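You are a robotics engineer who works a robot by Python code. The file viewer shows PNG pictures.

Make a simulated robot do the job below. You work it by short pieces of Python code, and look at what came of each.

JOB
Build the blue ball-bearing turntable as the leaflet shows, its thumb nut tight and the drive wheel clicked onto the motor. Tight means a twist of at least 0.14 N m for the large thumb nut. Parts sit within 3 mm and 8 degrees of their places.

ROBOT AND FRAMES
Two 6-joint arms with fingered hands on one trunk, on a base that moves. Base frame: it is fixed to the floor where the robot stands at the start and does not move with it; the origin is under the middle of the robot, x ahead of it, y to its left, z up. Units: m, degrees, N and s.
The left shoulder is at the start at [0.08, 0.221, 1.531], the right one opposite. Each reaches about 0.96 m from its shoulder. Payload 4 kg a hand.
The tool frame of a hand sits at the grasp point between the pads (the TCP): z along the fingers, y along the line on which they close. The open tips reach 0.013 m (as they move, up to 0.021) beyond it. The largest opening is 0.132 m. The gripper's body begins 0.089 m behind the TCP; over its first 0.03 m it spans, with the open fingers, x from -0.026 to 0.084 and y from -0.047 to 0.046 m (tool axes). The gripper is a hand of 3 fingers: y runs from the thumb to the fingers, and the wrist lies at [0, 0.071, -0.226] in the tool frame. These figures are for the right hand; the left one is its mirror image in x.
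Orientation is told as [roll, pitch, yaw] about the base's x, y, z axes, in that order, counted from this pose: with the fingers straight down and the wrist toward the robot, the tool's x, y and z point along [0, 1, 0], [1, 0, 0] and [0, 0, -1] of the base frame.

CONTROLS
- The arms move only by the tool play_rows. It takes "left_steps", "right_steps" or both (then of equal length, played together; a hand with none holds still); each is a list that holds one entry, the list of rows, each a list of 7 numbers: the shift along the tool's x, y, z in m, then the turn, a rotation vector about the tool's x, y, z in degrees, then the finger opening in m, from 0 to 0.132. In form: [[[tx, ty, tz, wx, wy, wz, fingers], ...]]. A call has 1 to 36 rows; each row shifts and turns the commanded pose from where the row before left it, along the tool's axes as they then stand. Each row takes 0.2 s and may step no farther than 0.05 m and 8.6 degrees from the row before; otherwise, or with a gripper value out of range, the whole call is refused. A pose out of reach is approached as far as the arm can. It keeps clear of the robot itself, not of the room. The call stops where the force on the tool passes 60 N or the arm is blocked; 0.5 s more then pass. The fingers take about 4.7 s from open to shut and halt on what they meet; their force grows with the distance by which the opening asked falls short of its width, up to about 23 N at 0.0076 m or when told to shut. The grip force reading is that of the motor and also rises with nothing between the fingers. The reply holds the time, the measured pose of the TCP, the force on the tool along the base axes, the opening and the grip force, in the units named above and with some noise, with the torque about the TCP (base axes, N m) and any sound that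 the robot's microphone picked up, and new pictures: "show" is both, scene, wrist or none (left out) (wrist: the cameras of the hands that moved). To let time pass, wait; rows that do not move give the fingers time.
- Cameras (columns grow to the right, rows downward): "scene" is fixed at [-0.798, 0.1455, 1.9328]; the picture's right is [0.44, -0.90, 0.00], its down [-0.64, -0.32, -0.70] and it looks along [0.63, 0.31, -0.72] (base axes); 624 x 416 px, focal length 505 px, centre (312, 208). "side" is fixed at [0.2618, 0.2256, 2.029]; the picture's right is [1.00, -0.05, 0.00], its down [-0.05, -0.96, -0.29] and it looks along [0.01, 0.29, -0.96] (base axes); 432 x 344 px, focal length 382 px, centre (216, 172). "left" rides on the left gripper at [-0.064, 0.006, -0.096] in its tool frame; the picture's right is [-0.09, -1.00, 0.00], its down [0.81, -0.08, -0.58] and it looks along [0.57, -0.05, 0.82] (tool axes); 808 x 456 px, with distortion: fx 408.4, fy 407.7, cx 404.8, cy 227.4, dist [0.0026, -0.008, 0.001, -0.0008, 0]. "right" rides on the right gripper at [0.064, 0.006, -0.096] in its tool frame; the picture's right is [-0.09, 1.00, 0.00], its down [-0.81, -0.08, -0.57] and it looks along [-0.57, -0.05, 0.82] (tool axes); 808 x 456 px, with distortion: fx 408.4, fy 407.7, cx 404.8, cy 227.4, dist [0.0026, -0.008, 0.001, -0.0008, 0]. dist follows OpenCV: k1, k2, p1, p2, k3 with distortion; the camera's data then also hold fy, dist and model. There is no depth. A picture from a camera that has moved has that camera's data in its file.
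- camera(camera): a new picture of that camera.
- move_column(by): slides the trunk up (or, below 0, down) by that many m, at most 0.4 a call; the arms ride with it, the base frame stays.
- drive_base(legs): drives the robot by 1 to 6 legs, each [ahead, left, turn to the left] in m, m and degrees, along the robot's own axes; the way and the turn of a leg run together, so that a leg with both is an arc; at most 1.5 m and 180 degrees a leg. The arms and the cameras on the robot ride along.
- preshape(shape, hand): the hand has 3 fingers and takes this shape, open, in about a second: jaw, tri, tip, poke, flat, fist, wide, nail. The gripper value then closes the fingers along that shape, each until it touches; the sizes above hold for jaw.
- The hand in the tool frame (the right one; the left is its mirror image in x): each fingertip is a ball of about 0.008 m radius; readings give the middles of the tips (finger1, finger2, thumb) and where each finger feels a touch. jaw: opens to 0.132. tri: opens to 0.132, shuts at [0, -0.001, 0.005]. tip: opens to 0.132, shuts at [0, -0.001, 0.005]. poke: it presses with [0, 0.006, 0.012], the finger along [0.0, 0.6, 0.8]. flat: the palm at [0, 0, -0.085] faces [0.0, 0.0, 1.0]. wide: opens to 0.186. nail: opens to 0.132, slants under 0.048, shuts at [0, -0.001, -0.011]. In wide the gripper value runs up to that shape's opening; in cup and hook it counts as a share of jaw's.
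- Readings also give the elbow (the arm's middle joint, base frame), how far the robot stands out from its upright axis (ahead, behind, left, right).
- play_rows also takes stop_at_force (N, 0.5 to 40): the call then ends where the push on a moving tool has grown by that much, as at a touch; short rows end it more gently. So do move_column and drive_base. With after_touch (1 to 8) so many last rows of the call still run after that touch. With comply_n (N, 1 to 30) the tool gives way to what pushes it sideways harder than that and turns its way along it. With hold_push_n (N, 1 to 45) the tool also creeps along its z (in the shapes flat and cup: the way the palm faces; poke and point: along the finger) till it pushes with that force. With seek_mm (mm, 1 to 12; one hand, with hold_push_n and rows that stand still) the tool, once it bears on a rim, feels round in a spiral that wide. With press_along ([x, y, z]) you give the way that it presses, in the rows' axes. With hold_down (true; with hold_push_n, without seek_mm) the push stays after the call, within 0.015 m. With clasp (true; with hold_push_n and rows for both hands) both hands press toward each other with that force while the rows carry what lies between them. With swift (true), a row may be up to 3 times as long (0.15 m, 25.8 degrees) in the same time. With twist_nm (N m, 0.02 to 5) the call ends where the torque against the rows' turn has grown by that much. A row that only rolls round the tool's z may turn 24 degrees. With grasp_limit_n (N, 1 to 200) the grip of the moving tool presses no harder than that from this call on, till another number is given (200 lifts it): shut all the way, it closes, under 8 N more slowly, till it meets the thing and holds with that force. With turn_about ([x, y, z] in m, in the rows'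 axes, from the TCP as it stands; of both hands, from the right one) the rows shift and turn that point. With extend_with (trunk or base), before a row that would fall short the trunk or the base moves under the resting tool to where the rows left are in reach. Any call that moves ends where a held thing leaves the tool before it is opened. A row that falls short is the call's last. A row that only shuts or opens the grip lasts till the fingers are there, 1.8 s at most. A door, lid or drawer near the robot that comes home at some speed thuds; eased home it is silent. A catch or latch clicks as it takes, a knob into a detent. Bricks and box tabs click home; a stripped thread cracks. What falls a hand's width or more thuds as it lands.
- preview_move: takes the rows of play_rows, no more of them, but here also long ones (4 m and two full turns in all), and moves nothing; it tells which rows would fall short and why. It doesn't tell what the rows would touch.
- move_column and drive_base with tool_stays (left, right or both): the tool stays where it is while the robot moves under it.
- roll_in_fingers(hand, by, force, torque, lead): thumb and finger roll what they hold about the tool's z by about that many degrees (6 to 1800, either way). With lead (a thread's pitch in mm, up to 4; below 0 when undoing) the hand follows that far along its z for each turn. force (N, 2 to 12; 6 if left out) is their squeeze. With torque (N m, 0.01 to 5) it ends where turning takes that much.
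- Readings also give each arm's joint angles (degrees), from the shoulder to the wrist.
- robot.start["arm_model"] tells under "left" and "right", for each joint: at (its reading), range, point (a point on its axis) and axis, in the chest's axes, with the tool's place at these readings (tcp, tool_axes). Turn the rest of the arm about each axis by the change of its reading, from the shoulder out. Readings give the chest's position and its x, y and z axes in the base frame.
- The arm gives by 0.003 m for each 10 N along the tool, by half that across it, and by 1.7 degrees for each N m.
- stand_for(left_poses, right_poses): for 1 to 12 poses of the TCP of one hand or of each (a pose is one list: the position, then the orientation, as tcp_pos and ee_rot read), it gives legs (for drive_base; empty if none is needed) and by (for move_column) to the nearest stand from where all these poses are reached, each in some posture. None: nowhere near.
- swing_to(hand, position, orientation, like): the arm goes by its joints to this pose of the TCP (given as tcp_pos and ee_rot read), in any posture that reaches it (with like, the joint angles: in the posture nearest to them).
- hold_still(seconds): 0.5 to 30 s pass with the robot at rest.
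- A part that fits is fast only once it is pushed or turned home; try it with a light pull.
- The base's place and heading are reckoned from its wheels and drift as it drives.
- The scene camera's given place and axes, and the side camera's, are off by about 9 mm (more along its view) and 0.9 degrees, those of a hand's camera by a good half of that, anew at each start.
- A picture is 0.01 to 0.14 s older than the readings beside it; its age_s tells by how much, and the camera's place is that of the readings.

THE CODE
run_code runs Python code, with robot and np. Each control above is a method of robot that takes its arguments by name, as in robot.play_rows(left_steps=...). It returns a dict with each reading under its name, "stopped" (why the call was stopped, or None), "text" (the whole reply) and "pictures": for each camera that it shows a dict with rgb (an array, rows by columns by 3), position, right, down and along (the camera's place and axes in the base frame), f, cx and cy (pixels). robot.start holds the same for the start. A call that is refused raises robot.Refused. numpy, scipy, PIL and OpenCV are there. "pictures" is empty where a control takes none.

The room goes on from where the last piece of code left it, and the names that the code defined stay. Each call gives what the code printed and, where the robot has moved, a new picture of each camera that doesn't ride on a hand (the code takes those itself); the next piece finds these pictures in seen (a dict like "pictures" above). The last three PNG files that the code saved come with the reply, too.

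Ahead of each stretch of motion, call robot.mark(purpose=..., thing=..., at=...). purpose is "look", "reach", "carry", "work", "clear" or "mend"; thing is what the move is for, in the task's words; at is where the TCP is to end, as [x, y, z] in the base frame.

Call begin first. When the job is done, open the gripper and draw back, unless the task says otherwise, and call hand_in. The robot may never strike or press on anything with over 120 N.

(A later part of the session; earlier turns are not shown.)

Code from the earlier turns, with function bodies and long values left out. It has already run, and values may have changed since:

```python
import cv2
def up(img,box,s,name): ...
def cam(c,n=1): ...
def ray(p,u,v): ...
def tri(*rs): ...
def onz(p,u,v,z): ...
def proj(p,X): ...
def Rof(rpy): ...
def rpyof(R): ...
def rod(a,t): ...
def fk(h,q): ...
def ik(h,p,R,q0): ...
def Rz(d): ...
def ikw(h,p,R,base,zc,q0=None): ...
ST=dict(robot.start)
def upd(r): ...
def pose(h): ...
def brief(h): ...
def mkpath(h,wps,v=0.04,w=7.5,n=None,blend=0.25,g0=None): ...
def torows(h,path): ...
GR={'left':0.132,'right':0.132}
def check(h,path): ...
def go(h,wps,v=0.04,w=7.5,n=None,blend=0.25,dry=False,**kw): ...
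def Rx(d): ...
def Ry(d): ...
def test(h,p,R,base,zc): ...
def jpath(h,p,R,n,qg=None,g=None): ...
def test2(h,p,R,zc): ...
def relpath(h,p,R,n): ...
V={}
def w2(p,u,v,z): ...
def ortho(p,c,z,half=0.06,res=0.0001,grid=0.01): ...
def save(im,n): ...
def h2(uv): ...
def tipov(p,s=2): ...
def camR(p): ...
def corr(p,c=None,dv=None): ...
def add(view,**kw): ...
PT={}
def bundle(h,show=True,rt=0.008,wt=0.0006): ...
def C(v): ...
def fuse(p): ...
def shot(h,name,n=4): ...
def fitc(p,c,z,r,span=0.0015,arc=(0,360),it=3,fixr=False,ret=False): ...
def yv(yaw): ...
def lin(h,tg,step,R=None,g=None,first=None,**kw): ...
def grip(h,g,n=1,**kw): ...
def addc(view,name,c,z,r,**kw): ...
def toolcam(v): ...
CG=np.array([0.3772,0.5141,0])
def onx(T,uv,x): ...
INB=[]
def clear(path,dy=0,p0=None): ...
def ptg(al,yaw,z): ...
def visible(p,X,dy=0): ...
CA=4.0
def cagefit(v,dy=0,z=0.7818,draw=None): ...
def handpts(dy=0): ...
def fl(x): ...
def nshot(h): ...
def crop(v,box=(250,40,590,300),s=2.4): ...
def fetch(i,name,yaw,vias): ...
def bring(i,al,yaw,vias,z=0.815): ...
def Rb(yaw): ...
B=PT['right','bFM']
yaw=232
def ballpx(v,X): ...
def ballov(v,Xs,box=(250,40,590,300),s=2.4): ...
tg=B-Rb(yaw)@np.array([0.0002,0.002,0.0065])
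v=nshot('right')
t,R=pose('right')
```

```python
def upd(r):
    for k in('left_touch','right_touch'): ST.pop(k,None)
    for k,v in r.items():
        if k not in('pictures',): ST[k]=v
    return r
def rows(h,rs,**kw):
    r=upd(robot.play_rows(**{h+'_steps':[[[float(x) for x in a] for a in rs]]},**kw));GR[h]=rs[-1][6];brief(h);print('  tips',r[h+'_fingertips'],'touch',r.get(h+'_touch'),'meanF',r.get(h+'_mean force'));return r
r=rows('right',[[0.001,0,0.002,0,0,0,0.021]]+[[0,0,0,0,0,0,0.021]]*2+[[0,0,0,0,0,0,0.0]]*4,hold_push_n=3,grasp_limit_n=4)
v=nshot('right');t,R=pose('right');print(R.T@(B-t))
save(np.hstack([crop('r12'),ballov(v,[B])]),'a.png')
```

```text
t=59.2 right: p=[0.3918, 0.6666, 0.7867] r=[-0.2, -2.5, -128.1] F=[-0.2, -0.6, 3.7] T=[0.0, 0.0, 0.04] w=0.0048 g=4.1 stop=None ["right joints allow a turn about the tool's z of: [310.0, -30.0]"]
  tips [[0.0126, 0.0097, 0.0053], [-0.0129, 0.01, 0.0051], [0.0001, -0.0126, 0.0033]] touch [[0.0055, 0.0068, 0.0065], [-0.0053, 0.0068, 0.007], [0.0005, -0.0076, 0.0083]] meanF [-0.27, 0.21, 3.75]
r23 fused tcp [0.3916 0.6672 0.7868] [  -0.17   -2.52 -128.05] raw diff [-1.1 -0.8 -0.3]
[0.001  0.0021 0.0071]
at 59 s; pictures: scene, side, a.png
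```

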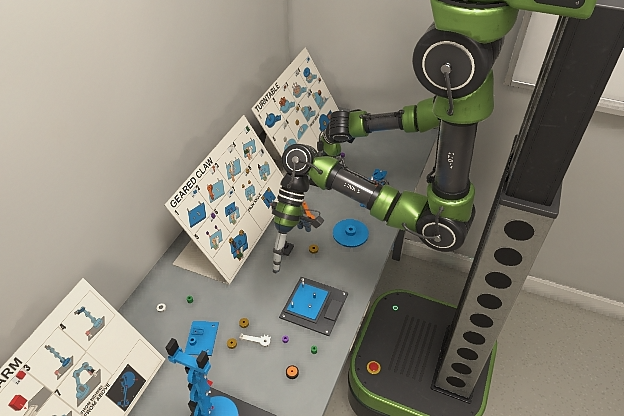

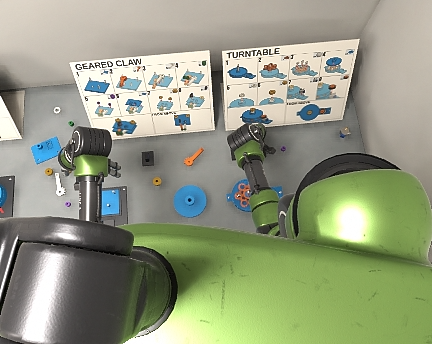

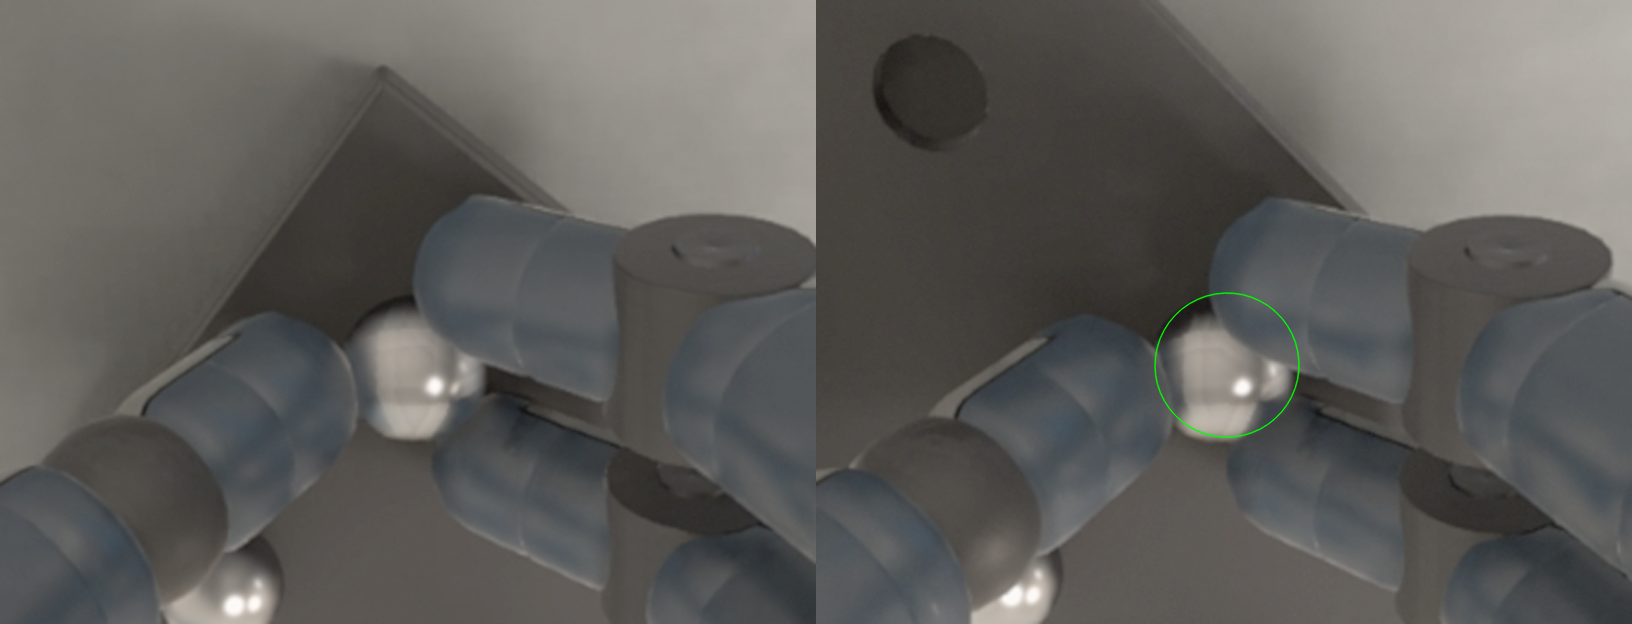

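```python
robot.mark(purpose='carry',thing='steel ball 2',at=fl(ptg(4,264,0.803)))
p,_=pose('right');go('right',[(p+[0,0,0.006],None,None)],v=0.003);print(ST.get('right_touch'),ST['right_fingertips'])
v=nshot('right');save(np.hstack([crop('r13'),crop(v)]),'a.png')
```

```text
right rows 4 min margin 56.6 [  -7.   -2.    0.   75.  -35.  -52. -115.] err 0.0 end [  -7.   -2.    0.   75.  -35.  -52. -115.]
t=60.4 right: p=[0.3944, 0.6676, 0.7915] r=[0.0, -2.6, -128.0] F=[0.7, 0.0, -0.6] T=[0.0, -0.01, 0.01] w=0.0048 g=4.0 stop=None ["right joints allow a turn about the tool's z of: [310.0, -30.0]"]
[[0.0061, 0.0056, 0.0068], [-0.0056, 0.0063, 0.0064], [0.0, -0.0049, 0.0057]] [[0.0126, 0.0097, 0.0053], [-0.0129, 0.01, 0.0051], [0.0001, -0.0126, 0.0033]]
r24 fused tcp [0.3932 0.6681 0.7917] [  -0.06   -2.58 -128.02] raw diff [-2.3  0.8 -0.3]
at 60 s; pictures: scene, side, a.png
```

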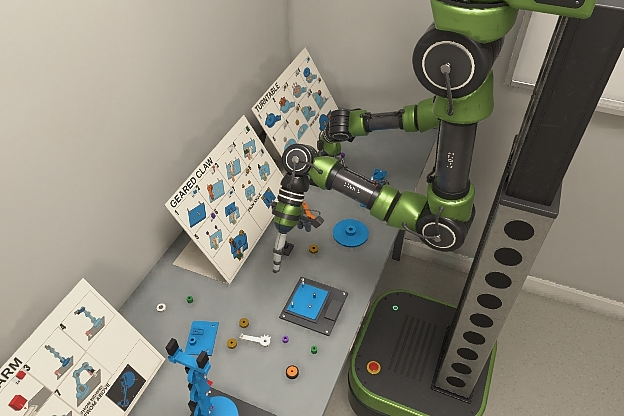

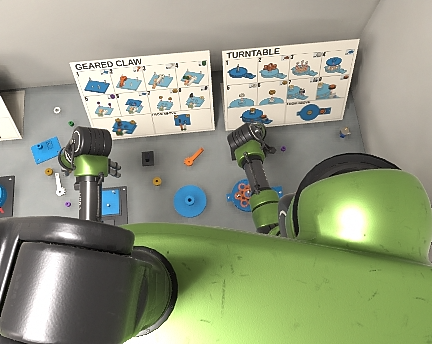

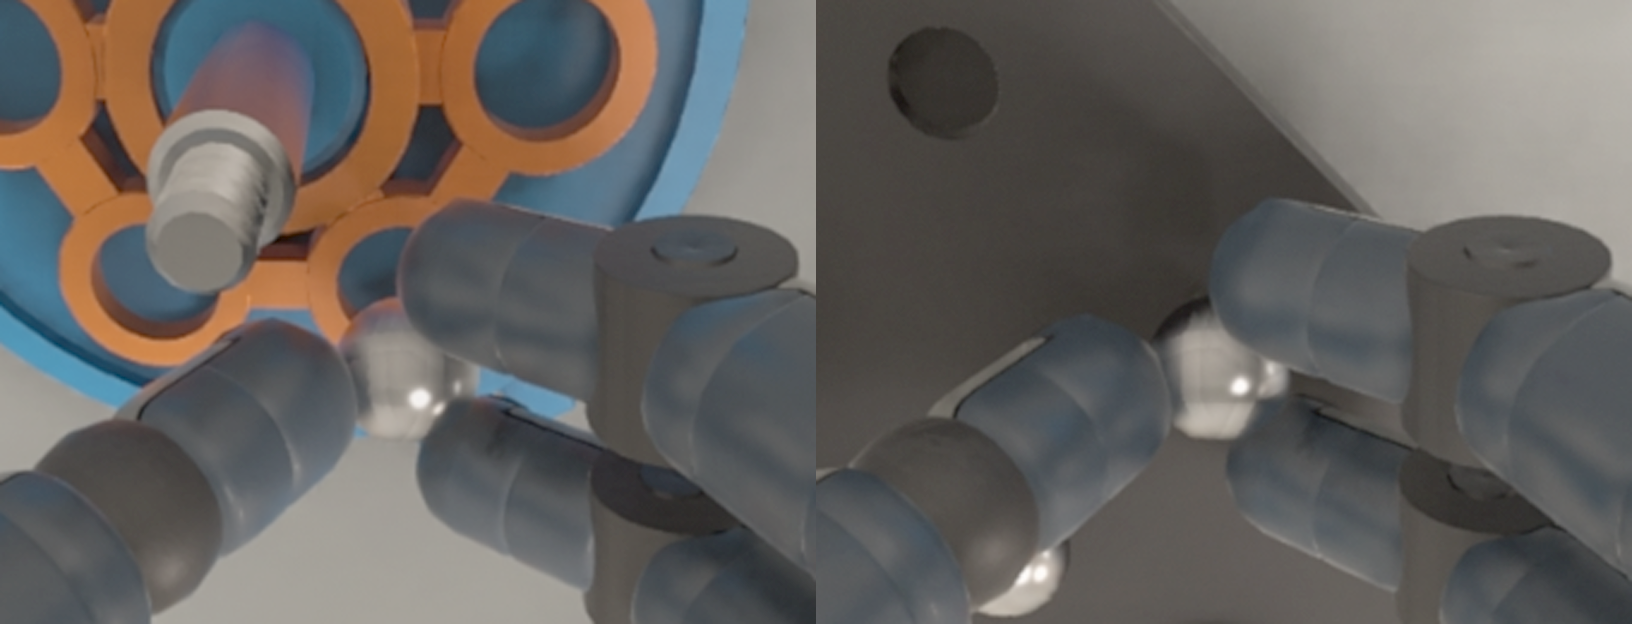

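```python
def ptg(al,yaw,z):
    t=CG+0.032*yv(al)-0.0015*yv(yaw);t[2]=z;return t
def bring(i,al,yaw,vias,z=0.813):
    p,_=pose('right')
    wps=[(p+[0,-0.004,0.022],None,None,0.012)]+vias+[(ptg(al,yaw,z),Rof([0,0,yaw]),None,0.015)]
    cl=clear(mkpath('right',wps,v=0.027));print(cl);assert cl['post']>3 and cl['hub']>3 and cl['ball']>3
    r=go('right',wps,v=0.027);v=nshot('right');save(tipov(corr(V[v])),'b.png');assert not r['stopped'];return v
v=bring(2,4,265,[((0.416,0.57,0.822),Rof([0,0,256]),None),((0.414,0.53,0.82),Rof([0,0,262]),None,0.02)],z=0.815)
c,an=cagefit(v);t,R=V[v]['tcp'];bh=np.array([0,0.0015,0.0077]);print(c+0.032*yv(an)-(t+R@bh),ST.get('right_touch'))
```

```text
{'post': 5.3, 'hub': 12.6, 'ball': 41.9}
right rows 10 min margin 7.0 [  -1.  -29.    0.  101.  -10.  -33. -165.] err 0.0 end [  -1.  -29.    0.  101.  -10.  -33. -165.]
t=62.9 right: p=[0.41, 0.516, 0.8143] r=[0.3, 0.2, -95.0] F=[0.4, -0.4, -0.5] T=[0.03, 0.01, -0.02] w=0.0048 g=4.4 stop=None ["right joints allow a turn about the tool's z of: [150.0, 0.0]"]
r25 fused tcp [0.4088 0.516  0.8149] [  0.3    0.23 -95.08] raw diff [-2.5  0.3 -1.3]
cage [0.3761 0.515 ] 0.7811 ang 3.5 n 48 med 0.52
[-0.0006  0.0024 -0.0262] [[0.0057, 0.0058, 0.0064], [-0.0052, 0.0064, 0.0066], [0.0002, -0.0048, 0.0066]]
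at 63 s; pictures: scene, side, b.png
```

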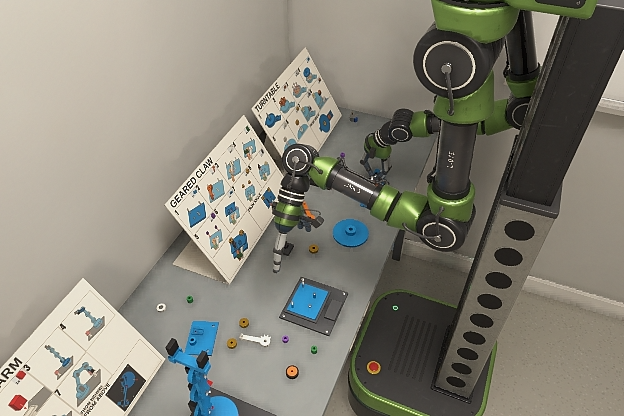

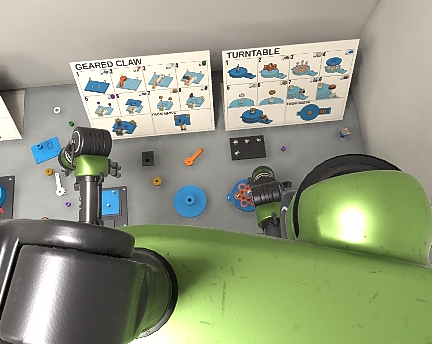

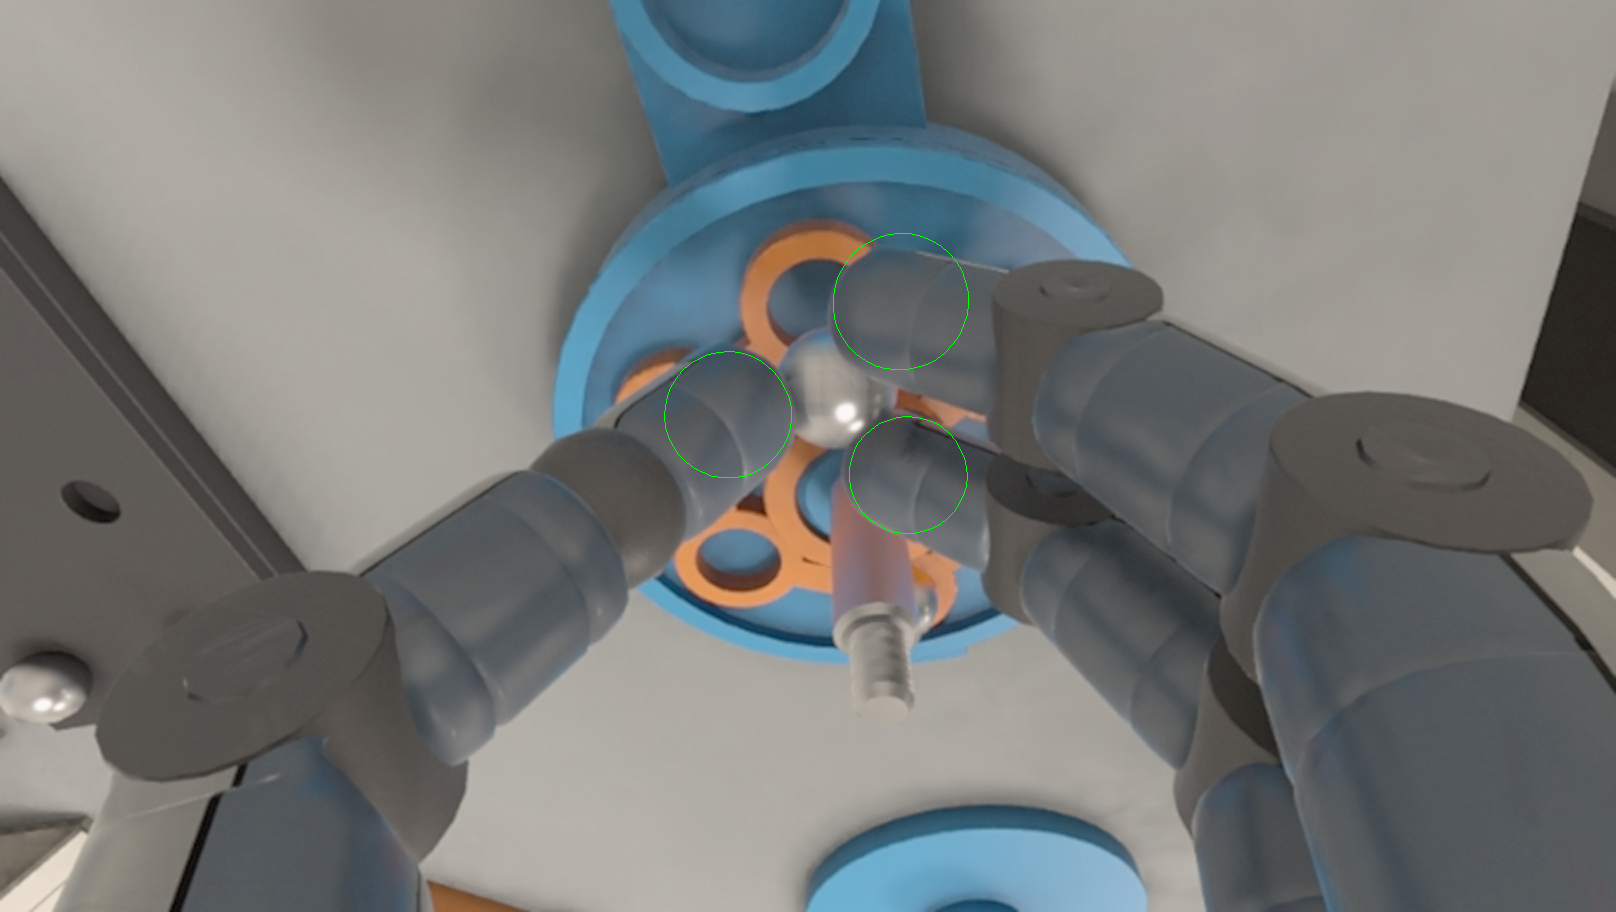

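```python
def place(v,al,hgt,c=None,an=None):
    global CA
    if c is None: c,an=cagefit(v)
    assert np.linalg.norm(c[:2]-CG[:2])<0.0025 and abs(c[2]-0.7818)<0.002
    t,R=V[v]['tcp'];k=round((al-4)/60)*60
    tg=c+0.032*yv(an+k)-R@bh;tg[2]=c[2]+hgt;print('move',tg-t);assert np.linalg.norm((tg-t)[:2])<0.005
    r=go('right',[(np.r_[tg[:2],(tg[2]+t[2])/2],None,None),(tg,None,None)],v=0.006,stop_at_force=4);v1=nshot('right');c,an=cagefit(v1);t,R=V[v1]['tcp']
    e=c+0.032*yv(an+k)-(t+R@bh);print('err',e);save(crop(v1),'a.png')
    assert np.linalg.norm(e[:2])<0.0025 and ST['right_gripper_width']>0.003
    e[2]=0 if r['stopped'] else np.clip(c[2]+hgt-t[2],-0.0015,0);e=R.T@e*0.7
    rows('right',[[*e,0,0,0,0.0],[0,0,0,0,0,0,0.014]])
    v2=nshot('right');save(np.hstack([crop(v1),crop(v2)]),'a.png');CA=an
    INB.append(CG+0.032*yv(an+k)+[0,0,0.7835])
place(v,4,0.0215,c,an)
```

```text
move [-0.0006  0.0024 -0.0124]
right rows 4 min margin 8.8 [  -1.  -29.    0.  100.  -12.  -32. -163.] err 0.0 end [  -2.  -28.    0.   97.  -12.  -30. -162.]
t=64.1 right: p=[0.4074, 0.5186, 0.8037] r=[0.2, 0.2, -95.0] F=[0.6, -0.1, 0.0] T=[-0.01, 0.03, -0.01] w=0.0048 g=3.5 stop=None ["right joints allow a turn about the tool's z of: [0.0, 0.0]"]
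r26 fused tcp [0.4067 0.5191 0.8033] [  0.25   0.23 -95.07] raw diff [-1.7 -0.8  0.7]
cage [0.3755 0.5148] 0.7813 ang 3.3 n 49 med 0.45
err [ 0.0009 -0.001  -0.0143]
t=65.2 right: p=[0.4095, 0.5184, 0.8036] r=[0.2, 0.2, -95.0] F=[-0.2, 0.2, 0.4] T=[-0.02, 0.03, 0.02] w=0.013 g=0.0 stop=None ["right joints allow a turn about the tool's z of: [0.0, 0.0]"]
  tips [[0.0118, 0.0146, 0.0061], [-0.0115, 0.0156, 0.0046], [0.0006, -0.0158, 0.0037]] touch [None, [-0.0157, 0.0144, 0.0136], None] meanF None
r27 fused tcp [0.4084 0.5194 0.8033] [  0.21   0.25 -95.11] raw diff [-2.4 -1.6  0.5]
at 65 s; pictures: scene, side, a.png
```

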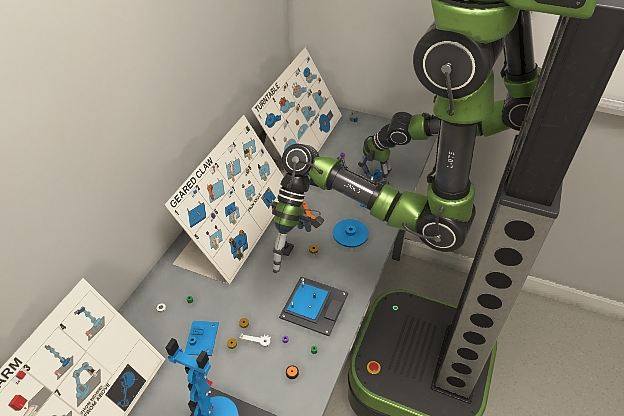

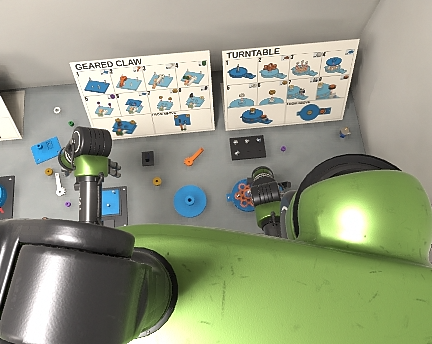

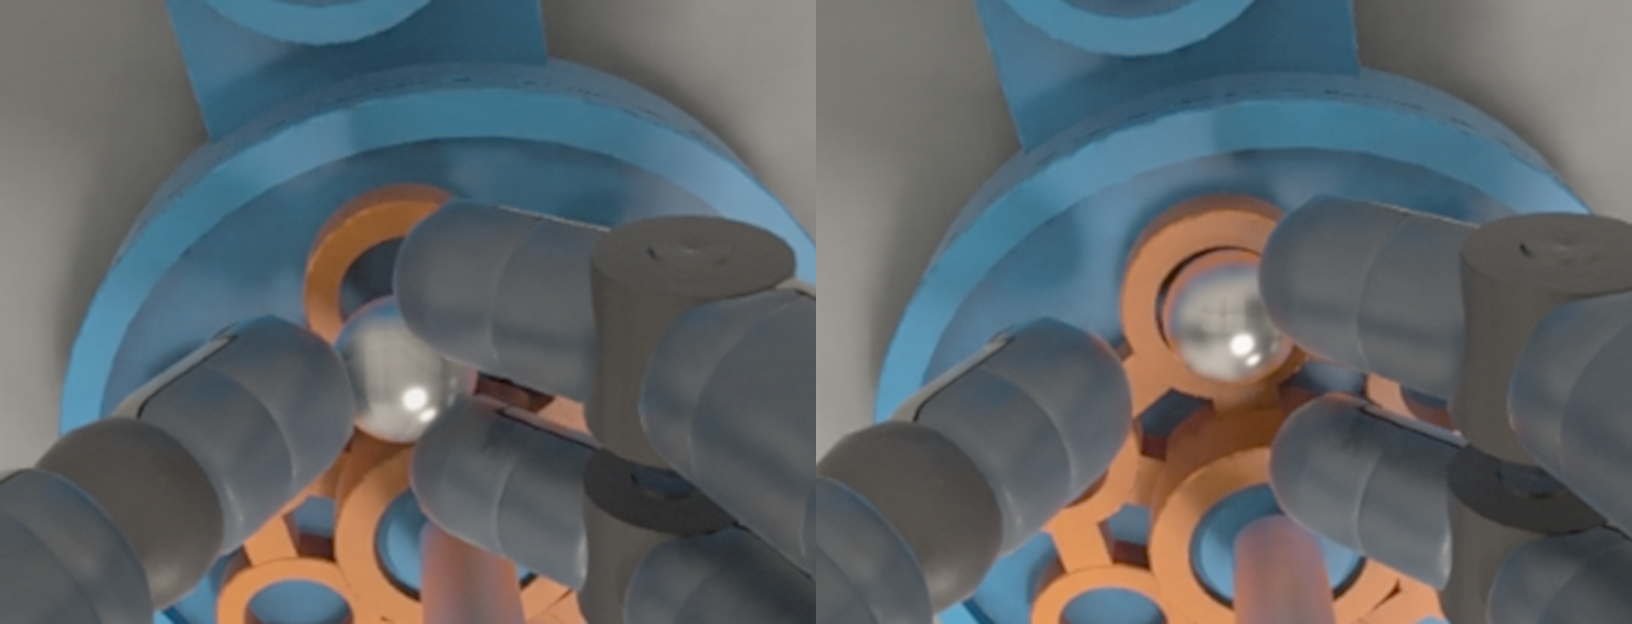

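```python
def ballfit(v,B):
    q,F=ballpx(v,B);c,r_,m=fitc(q,(0,0),0,0.0077,span=0.002,arc=(0,180),fixr=True,it=4)
    X=B+F.T@np.r_[c,0];o=corr(V[v])['position'];X=o+(X-o)*(B[2]-o[2])/(X[2]-o[2]);print('ballfit',np.round((X-B)*1e3,1),m)
    return X if m<0.25 and np.linalg.norm(X-B)<0.002 else B
for v in('r21','r22','r17'): ballfit(v,PT['right','bFM'])
def fetch(i,name,yaw,vias,out=(0,0)):
    B=PT['right',name].copy();B[2]=0.7798;off=Rb(yaw)@np.array([0.0003,0.002,0.0068]);tg=B-off;p,_=pose('right')
    wps=[(p+[out[0],out[1],0.016],None,None,0.012)]+vias+[(tg+[0,-0.006,0.04],Rb(yaw),0.021),(tg+[0,0,0.016],None,None,0.016)]
    cl=clear(mkpath('right',wps,v=0.035),.006);print(cl);assert cl['post']>3
    robot.mark(purpose='reach',thing=f'steel ball {i}',at=fl(tg))
    go('right',wps,v=0.035);v0=nshot('right');tg=ballfit(v0,B)-off
    r=go('right',[(tg+[0,0,0.009],Rb(yaw),None),(tg+[0,0,0.002],None,None)],v=0.006);v1=nshot('right');t,R=pose('right');e=R.T@(ballfit(v1,B)-off-t);print('err tool',e)
    assert np.linalg.norm(e[:2])<0.003
    r=rows('right',[[e[0]*.8,e[1]*.8,max(e[2],0)+0.0005,0,0,0,0.021]]+[[0,0,0,0,0,0,0.021]]*2+[[0,0,0,0,0,0,0.0]]*4,hold_push_n=3,grasp_limit_n=4)
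    v2=nshot('right');save(np.hstack([crop('r23'),crop(v2)]),'a.png')
    assert r.get('right_touch') and all(x is not None for x in r['right_touch']) and 0.003<r['right_gripper_width']<0.011
def lift(i,al,yaw):
    robot.mark(purpose='carry',thing=f'steel ball {i}',at=fl(ptg(al,yaw,0.798)))
    p,_=pose('right');r=go('right',[(p+[0,0,0.006],None,None)],v=0.004);print(ST.get('right_touch'),ST['right_fingertips'])
    v=nshot('right');save(np.hstack([crop('r24'),crop(v)]),'b.png')
fetch(3,'bBR',230,[((0.42,0.57,0.83),Rof([0,0,252]),None)],out=(0.003,0.002));lift(3,304,236)
```

```text
ballfit [-0.1 -0.4  0. ] 0.093
ballfit [-1.1  0.1  0. ] 0.09
ballfit [-0.4  0.1  0. ] 0.09
{'post': 6.6, 'hub': 6.5, 'ball': 1.3}
right rows 10 min margin 6.1 [  -0.  -28.    0.  100.  -10.  -33. -166.] err 0.0 end [  -1.    4.    0.   70.  -33.  -50. -121.]
t=67.8 right: p=[0.4297, 0.7078, 0.8015] r=[0.0, -2.6, -129.8] F=[1.0, 0.1, -0.7] T=[-0.03, 0.02, -0.03] w=0.0203 g=0.1 stop=None ["right joints allow a turn about the tool's z of: [320.0, -30.0]"]
r28 fused tcp [0.4295 0.7083 0.8016] [   0.05   -2.51 -129.84] raw diff [-1.  -0.4 -0.3]
ballfit [ 0.2 -0.3  0. ] 0.084
right rows 4 min margin 51.8 [  -1.    4.    0.   70.  -33.  -50. -120.] err 0.0 end [  -1.    5.    0.   67.  -34.  -48. -119.]
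t=69.1 right: p=[0.4305, 0.7098, 0.7891] r=[-0.1, -2.6, -129.8] F=[0.2, -0.5, 0.3] T=[-0.02, 0.07, 0.01] w=0.0203 g=0.0 stop=None ["right joints allow a turn about the tool's z of: [130.0, -30.0]"]
r29 fused tcp [0.4307 0.7092 0.7889] [  -0.05   -2.58 -129.82] raw diff [0.9 0.7 0.3]
ballfit [-0.6  0.3  0. ] 0.041
err tool [-0.001   0.0002  0.0024]
t=71.3 right: p=[0.4304, 0.7093, 0.7879] r=[-0.1, -2.6, -129.8] F=[-0.4, -0.4, 1.8] T=[0.01, -0.06, -0.01] w=0.0047 g=3.4 stop=None ["right joints allow a turn about the tool's z of: [120.0, -30.0]"]
  tips [[0.0113, 0.011, 0.0054], [-0.0115, 0.0105, 0.0046], [0.0005, -0.0115, 0.0043]] touch [[0.0072, 0.0067, 0.0062], [-0.0063, 0.0072, 0.0067], [0.0002, -0.0056, 0.008]] meanF [0.56, 0.19, 3.67]
r30 fused tcp [0.43   0.7093 0.7874] [  -0.02   -2.58 -129.83] raw diff [-0.7  0.5  0.9]
right rows 3 min margin 52.4 [  -1.    4.    0.   68.  -34.  -49. -120.] err 0.0 end [  -1.    4.    0.   68.  -34.  -49. -120.]
t=72.3 right: p=[0.4304, 0.7105, 0.7932] r=[-0.1, -2.6, -129.8] F=[0.4, 0.1, 0.6] T=[0.01, 0.0, -0.03] w=0.0042 g=4.0 stop=None ["right joints allow a turn about the tool's z of: [320.0, -30.0]"]
[[0.0074, 0.0068, 0.0077], [-0.0061, 0.0073, 0.0071], [-0.0003, -0.0036, 0.0068]] [[0.0113, 0.011, 0.0054], [-0.0115, 0.0105, 0.0046], [0.0005, -0.0115, 0.0043]]
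r31 fused tcp [0.4299 0.7107 0.793 ] [  -0.01   -2.59 -129.84] raw diff [-1.2  0.4  0.3]
at 72 s; pictures: scene, side, a.png, b.png
```

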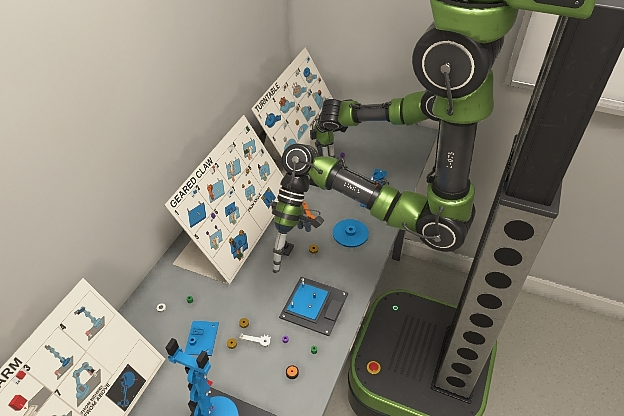

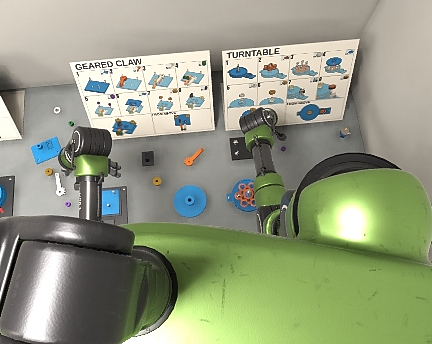

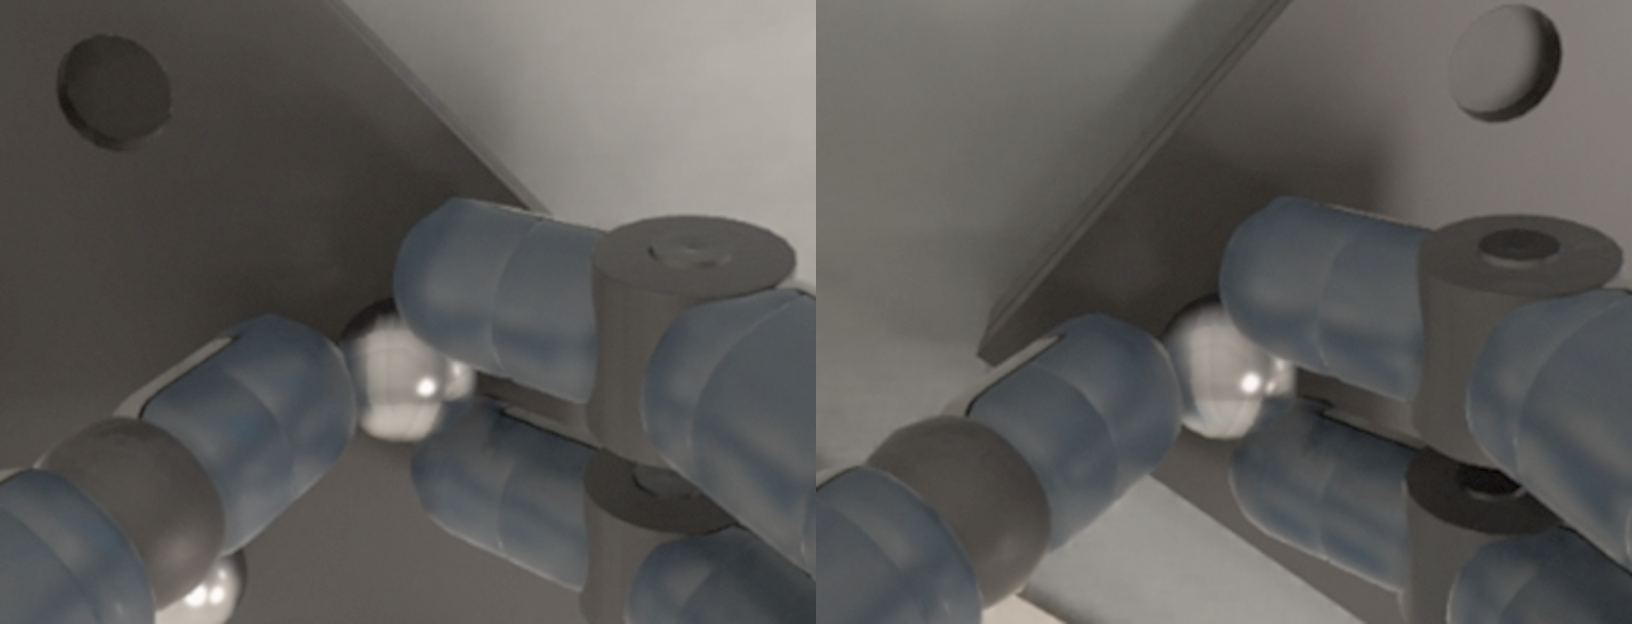

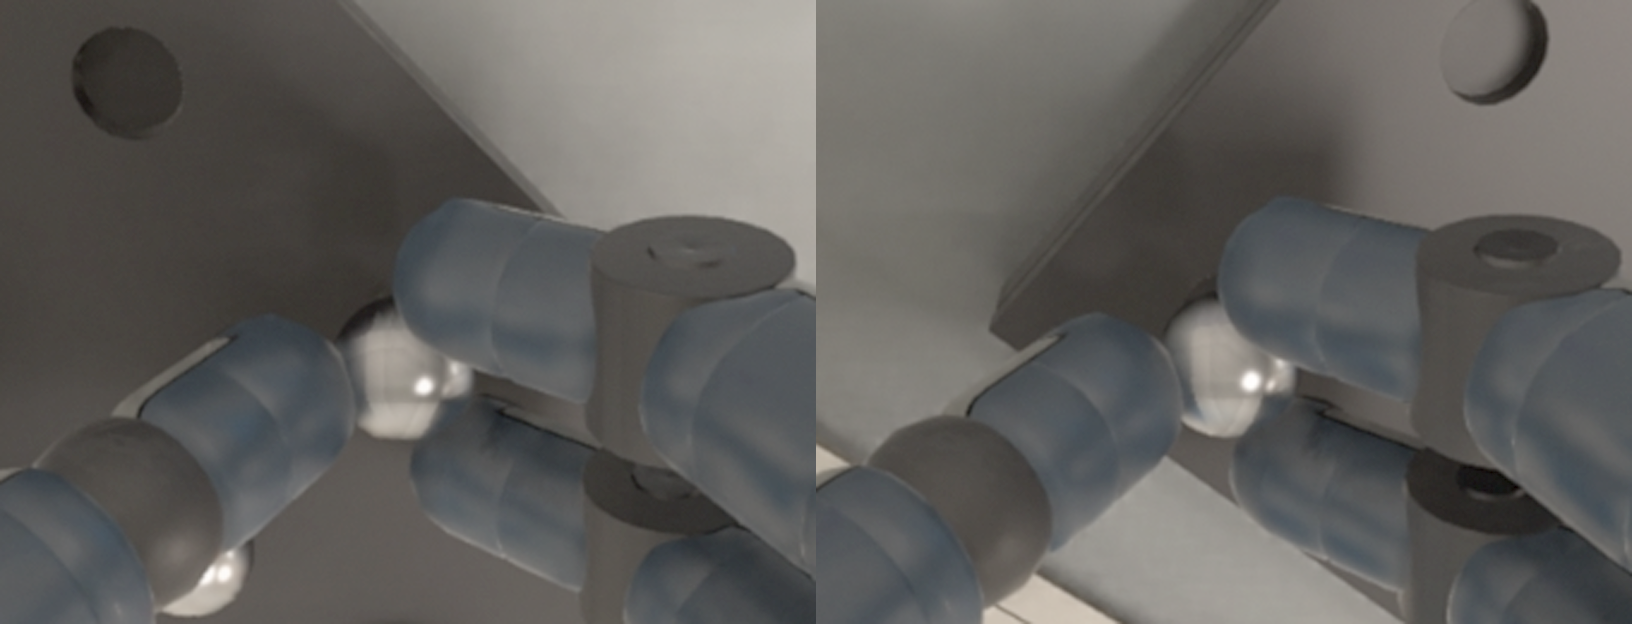

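```python
v=bring(3,304,236,[((0.432,0.56,0.82),Rof([0,0,236]),None),((0.424,0.505,0.82),None,None,0.02)],z=0.812)
bh=np.array([0.0002,0.0021,0.0077]);place(v,304,0.0158)
```

```text
{'post': 10.4, 'hub': 12.8, 'ball': 12.9}
right rows 14 min margin 36.5 [ -19.  -30.    0.  100.  -41.  -53. -105.] err 0.0 end [ -19.  -30.    0.  100.  -41.  -53. -105.]
t=75.6 right: p=[0.3963, 0.4865, 0.8107] r=[-0.1, -0.1, -124.4] F=[-0.1, 0.3, 0.2] T=[-0.02, 0.01, -0.04] w=0.0042 g=3.9 stop=None ["right joints allow a turn about the tool's z of: [130.0, -30.0]"]
r32 fused tcp [0.3955 0.4873 0.8116] [  -0.13   -0.05 -124.38] raw diff [-2.1 -0.3 -1.8]
cage [0.3772 0.5143] 0.7817 ang 3.2 n 42 med 0.5
move [ 0.0003  0.0021 -0.0141]
right rows 4 min margin 36.6 [ -18.  -29.    0.  100.  -41.  -53. -104.] err 0.0 end [ -18.  -28.    0.   97.  -42.  -52. -103.]
t=76.8 right: p=[0.3972, 0.4884, 0.7981] r=[-0.1, -0.2, -124.4] F=[-0.1, 0.1, -0.1] T=[0.01, 0.0, -0.03] w=0.0044 g=3.8 stop=None ["right joints allow a turn about the tool's z of: [240.0, -20.0]"]
r33 fused tcp [0.3963 0.4888 0.7977] [  -0.12   -0.2  -124.45] raw diff [-2.   0.4  0.8]
cage [0.3773 0.5143] 0.7828 ang 3.1 n 40 med 0.34
err [-0.0005  0.0005 -0.0072]
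t=78.1 right: p=[0.3968, 0.488, 0.7964] r=[-0.1, -0.2, -124.4] F=[0.8, -0.2, 0.6] T=[-0.01, -0.01, -0.03] w=0.0132 g=0.0 stop=None ["right joints allow a turn about the tool's z of: [240.0, -20.0]"]
  tips [[0.0124, 0.0148, 0.0054], [-0.0114, 0.0149, 0.0052], [-0.0001, -0.0164, 0.0042]] touch None meanF None
r34 fused tcp [0.396  0.4885 0.7965] [  -0.1    -0.13 -124.41] raw diff [-1.8  0.2 -0.2]
at 78 s; pictures: scene, side, b.png, a.png
```

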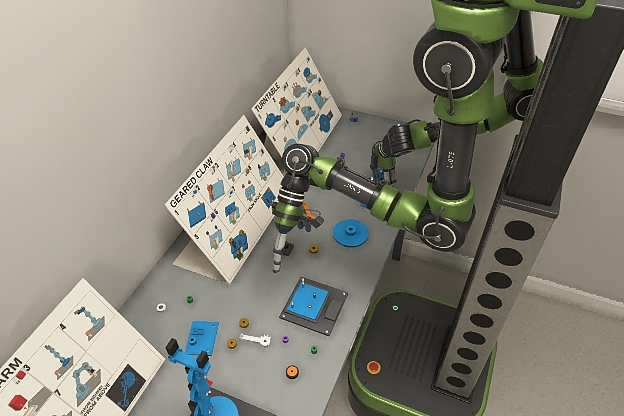

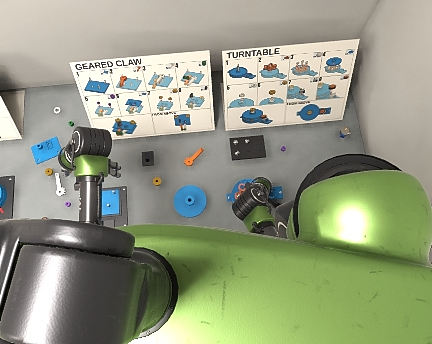

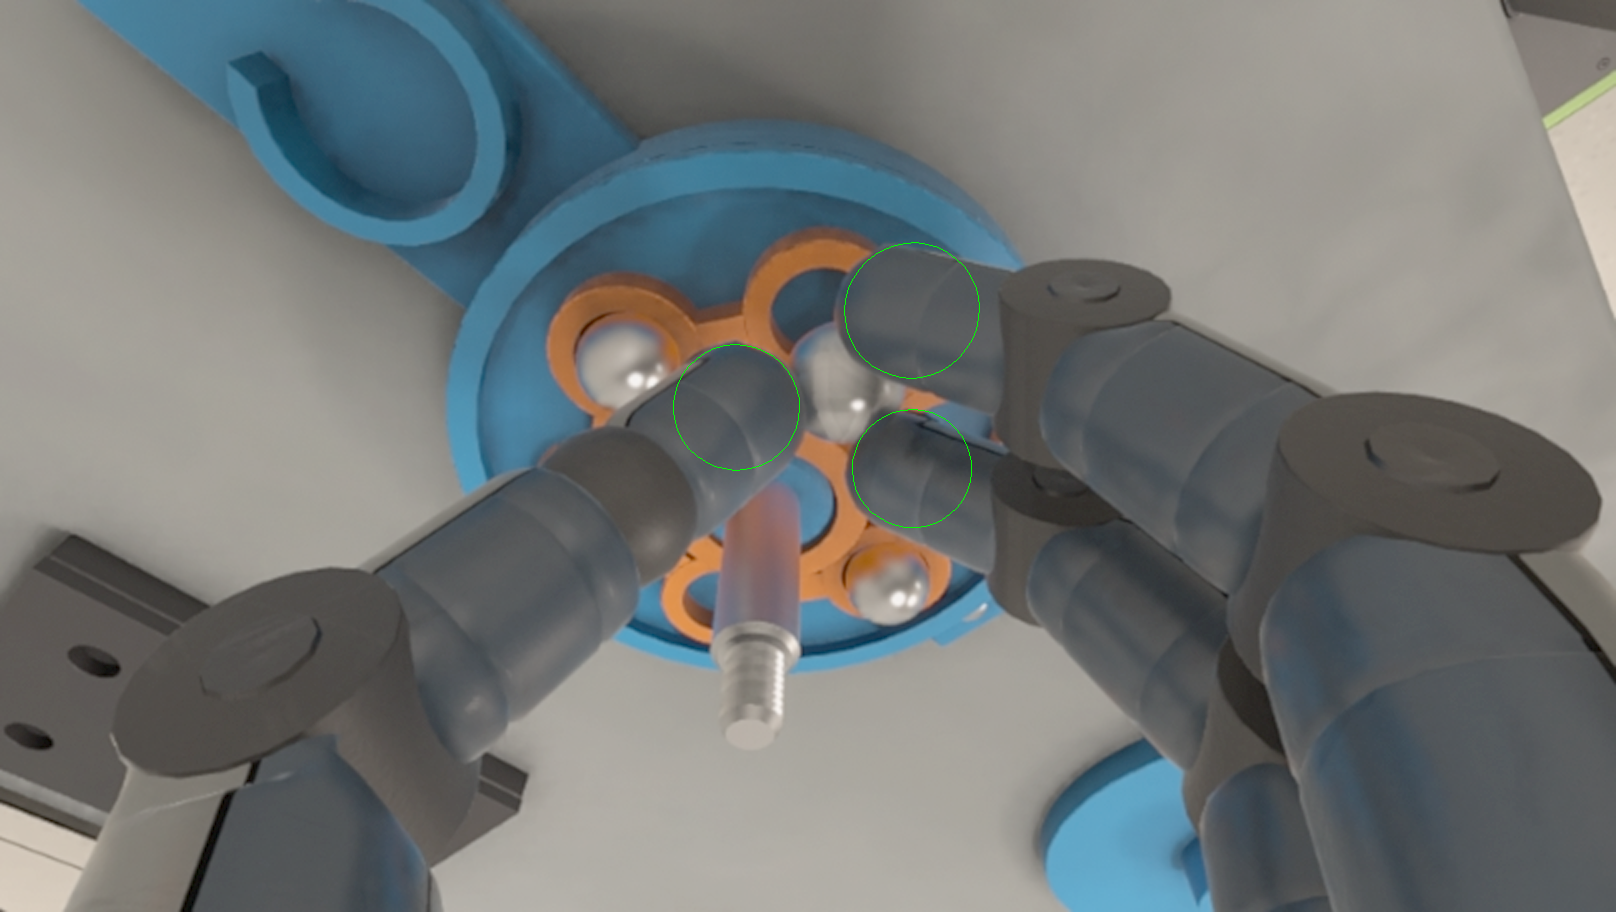

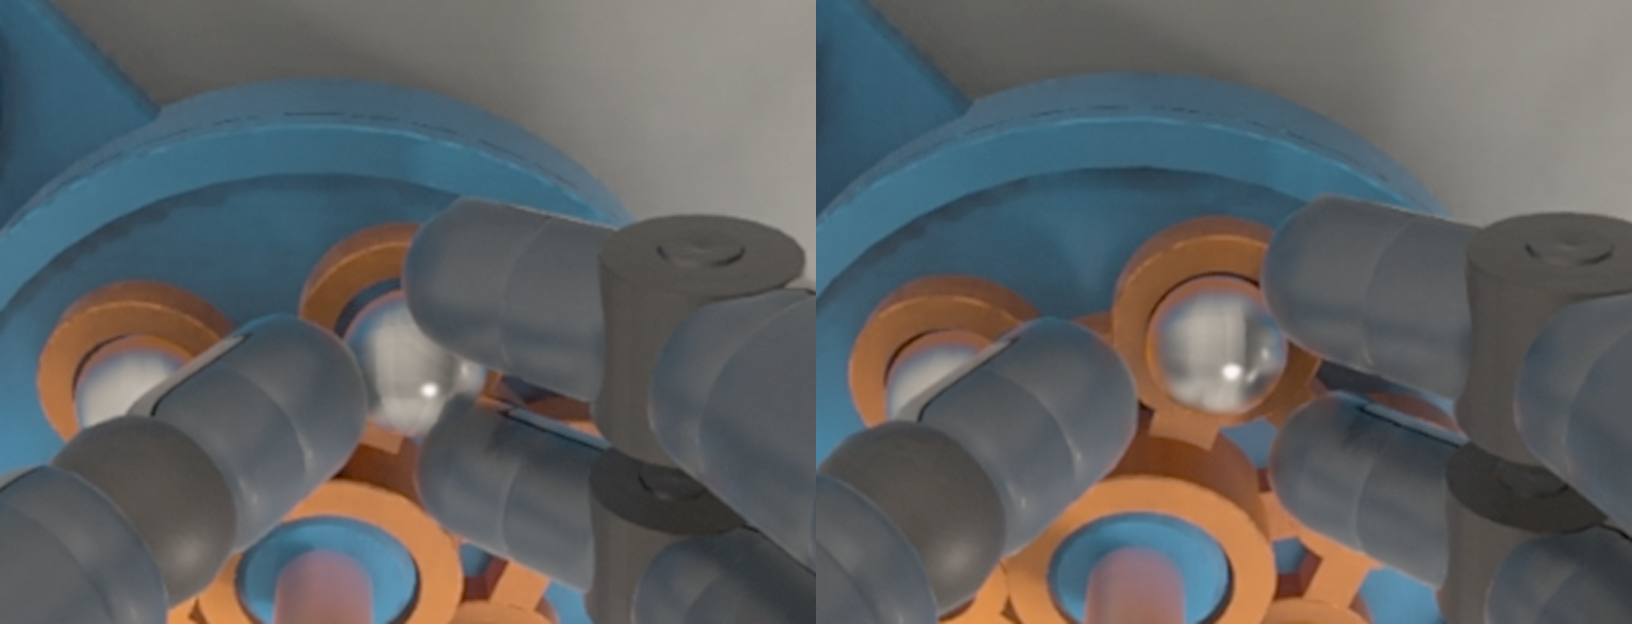

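```python
fetch(4,'bBM',182,[((0.425,0.505,0.83),None,None,0.025),((0.425,0.565,0.835),Rof([0,0,222]),None)],out=(0.003,0));lift(4,64,142)
```

```text
{'post': 7.7, 'hub': 8.4, 'ball': -5.5}
right rows 13 min margin 30.4 [ -9.  10.   0.  67. -37. -85. -74.] err 0.0 end [ -8.  12.   0.  60. -37. -81. -72.]
t=81.1 right: p=[0.3897, 0.7052, 0.8015] r=[0.1, -2.4, -177.6] F=[1.1, -0.3, 0.6] T=[-0.03, 0.02, 0.02] w=0.0205 g=0.1 stop=None ["right joints allow a turn about the tool's z of: [260.0, -80.0]"]
r35 fused tcp [0.3889 0.7059 0.8021] [   0.16   -2.41 -177.63] raw diff [-1.5  1.7 -1.3]
ballfit [-1.  -0.5  0. ] 0.077
right rows 4 min margin 34.2 [ -9.  12.   0.  59. -38. -81. -71.] err 0.0 end [ -9.  13.   0.  55. -38. -79. -70.]
t=82.3 right: p=[0.3921, 0.7051, 0.7894] r=[0.1, -2.5, -178.2] F=[0.3, 0.3, 0.8] T=[0.01, 0.0, 0.01] w=0.0205 g=0.0 stop=None ["right joints allow a turn about the tool's z of: [260.0, -80.0]"]
r36 fused tcp [0.392  0.706  0.7898] [   0.14   -2.47 -178.26] raw diff [-2.   0.4 -0.9]
ballfit [0.7 0.1 0. ] 0.043
err tool [0.0006 0.0001 0.0033]
t=84.7 right: p=[0.3909, 0.7048, 0.7878] r=[0.1, -2.5, -178.2] F=[1.0, 1.4, 2.6] T=[0.01, -0.01, 0.0] w=0.0037 g=3.9 stop=None ["right joints allow a turn about the tool's z of: [260.0, -80.0]"]
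  tips [[0.0114, 0.0114, 0.0059], [-0.0118, 0.0086, 0.0047], [0.0004, -0.0116, 0.0042]] touch [[0.0069, 0.0065, 0.0072], [-0.0061, 0.0064, 0.0073], [0.0002, -0.0054, 0.0082]] meanF [0.85, 0.11, 4.13]
r37 fused tcp [0.3901 0.7053 0.7878] [   0.08   -2.47 -178.27] raw diff [-1.1  1.7  0.2]
right rows 3 min margin 35.1 [ -9.  13.   0.  57. -38. -80. -70.] err 0.0 end [ -9.  13.   0.  57. -38. -80. -70.]
t=85.8 right: p=[0.3914, 0.7046, 0.7922] r=[0.1, -2.5, -178.2] F=[-0.4, 0.6, 0.1] T=[-0.02, -0.03, 0.02] w=0.0034 g=4.1 stop=None ["right joints allow a turn about the tool's z of: [260.0, -80.0]"]
[[0.0064, 0.007, 0.0072], [-0.0058, 0.0039, 0.0072], [0.0004, -0.0047, 0.0072]] [[0.0114, 0.0114, 0.0059], [-0.0114, 0.0081, 0.006], [-0.0009, -0.0118, 0.0042]]
r38 fused tcp [0.3905 0.7044 0.7926] [   0.17   -2.46 -178.24] raw diff [ 0.2  1.9 -0.8]
at 86 s; pictures: scene, side, a.png, b.png
```

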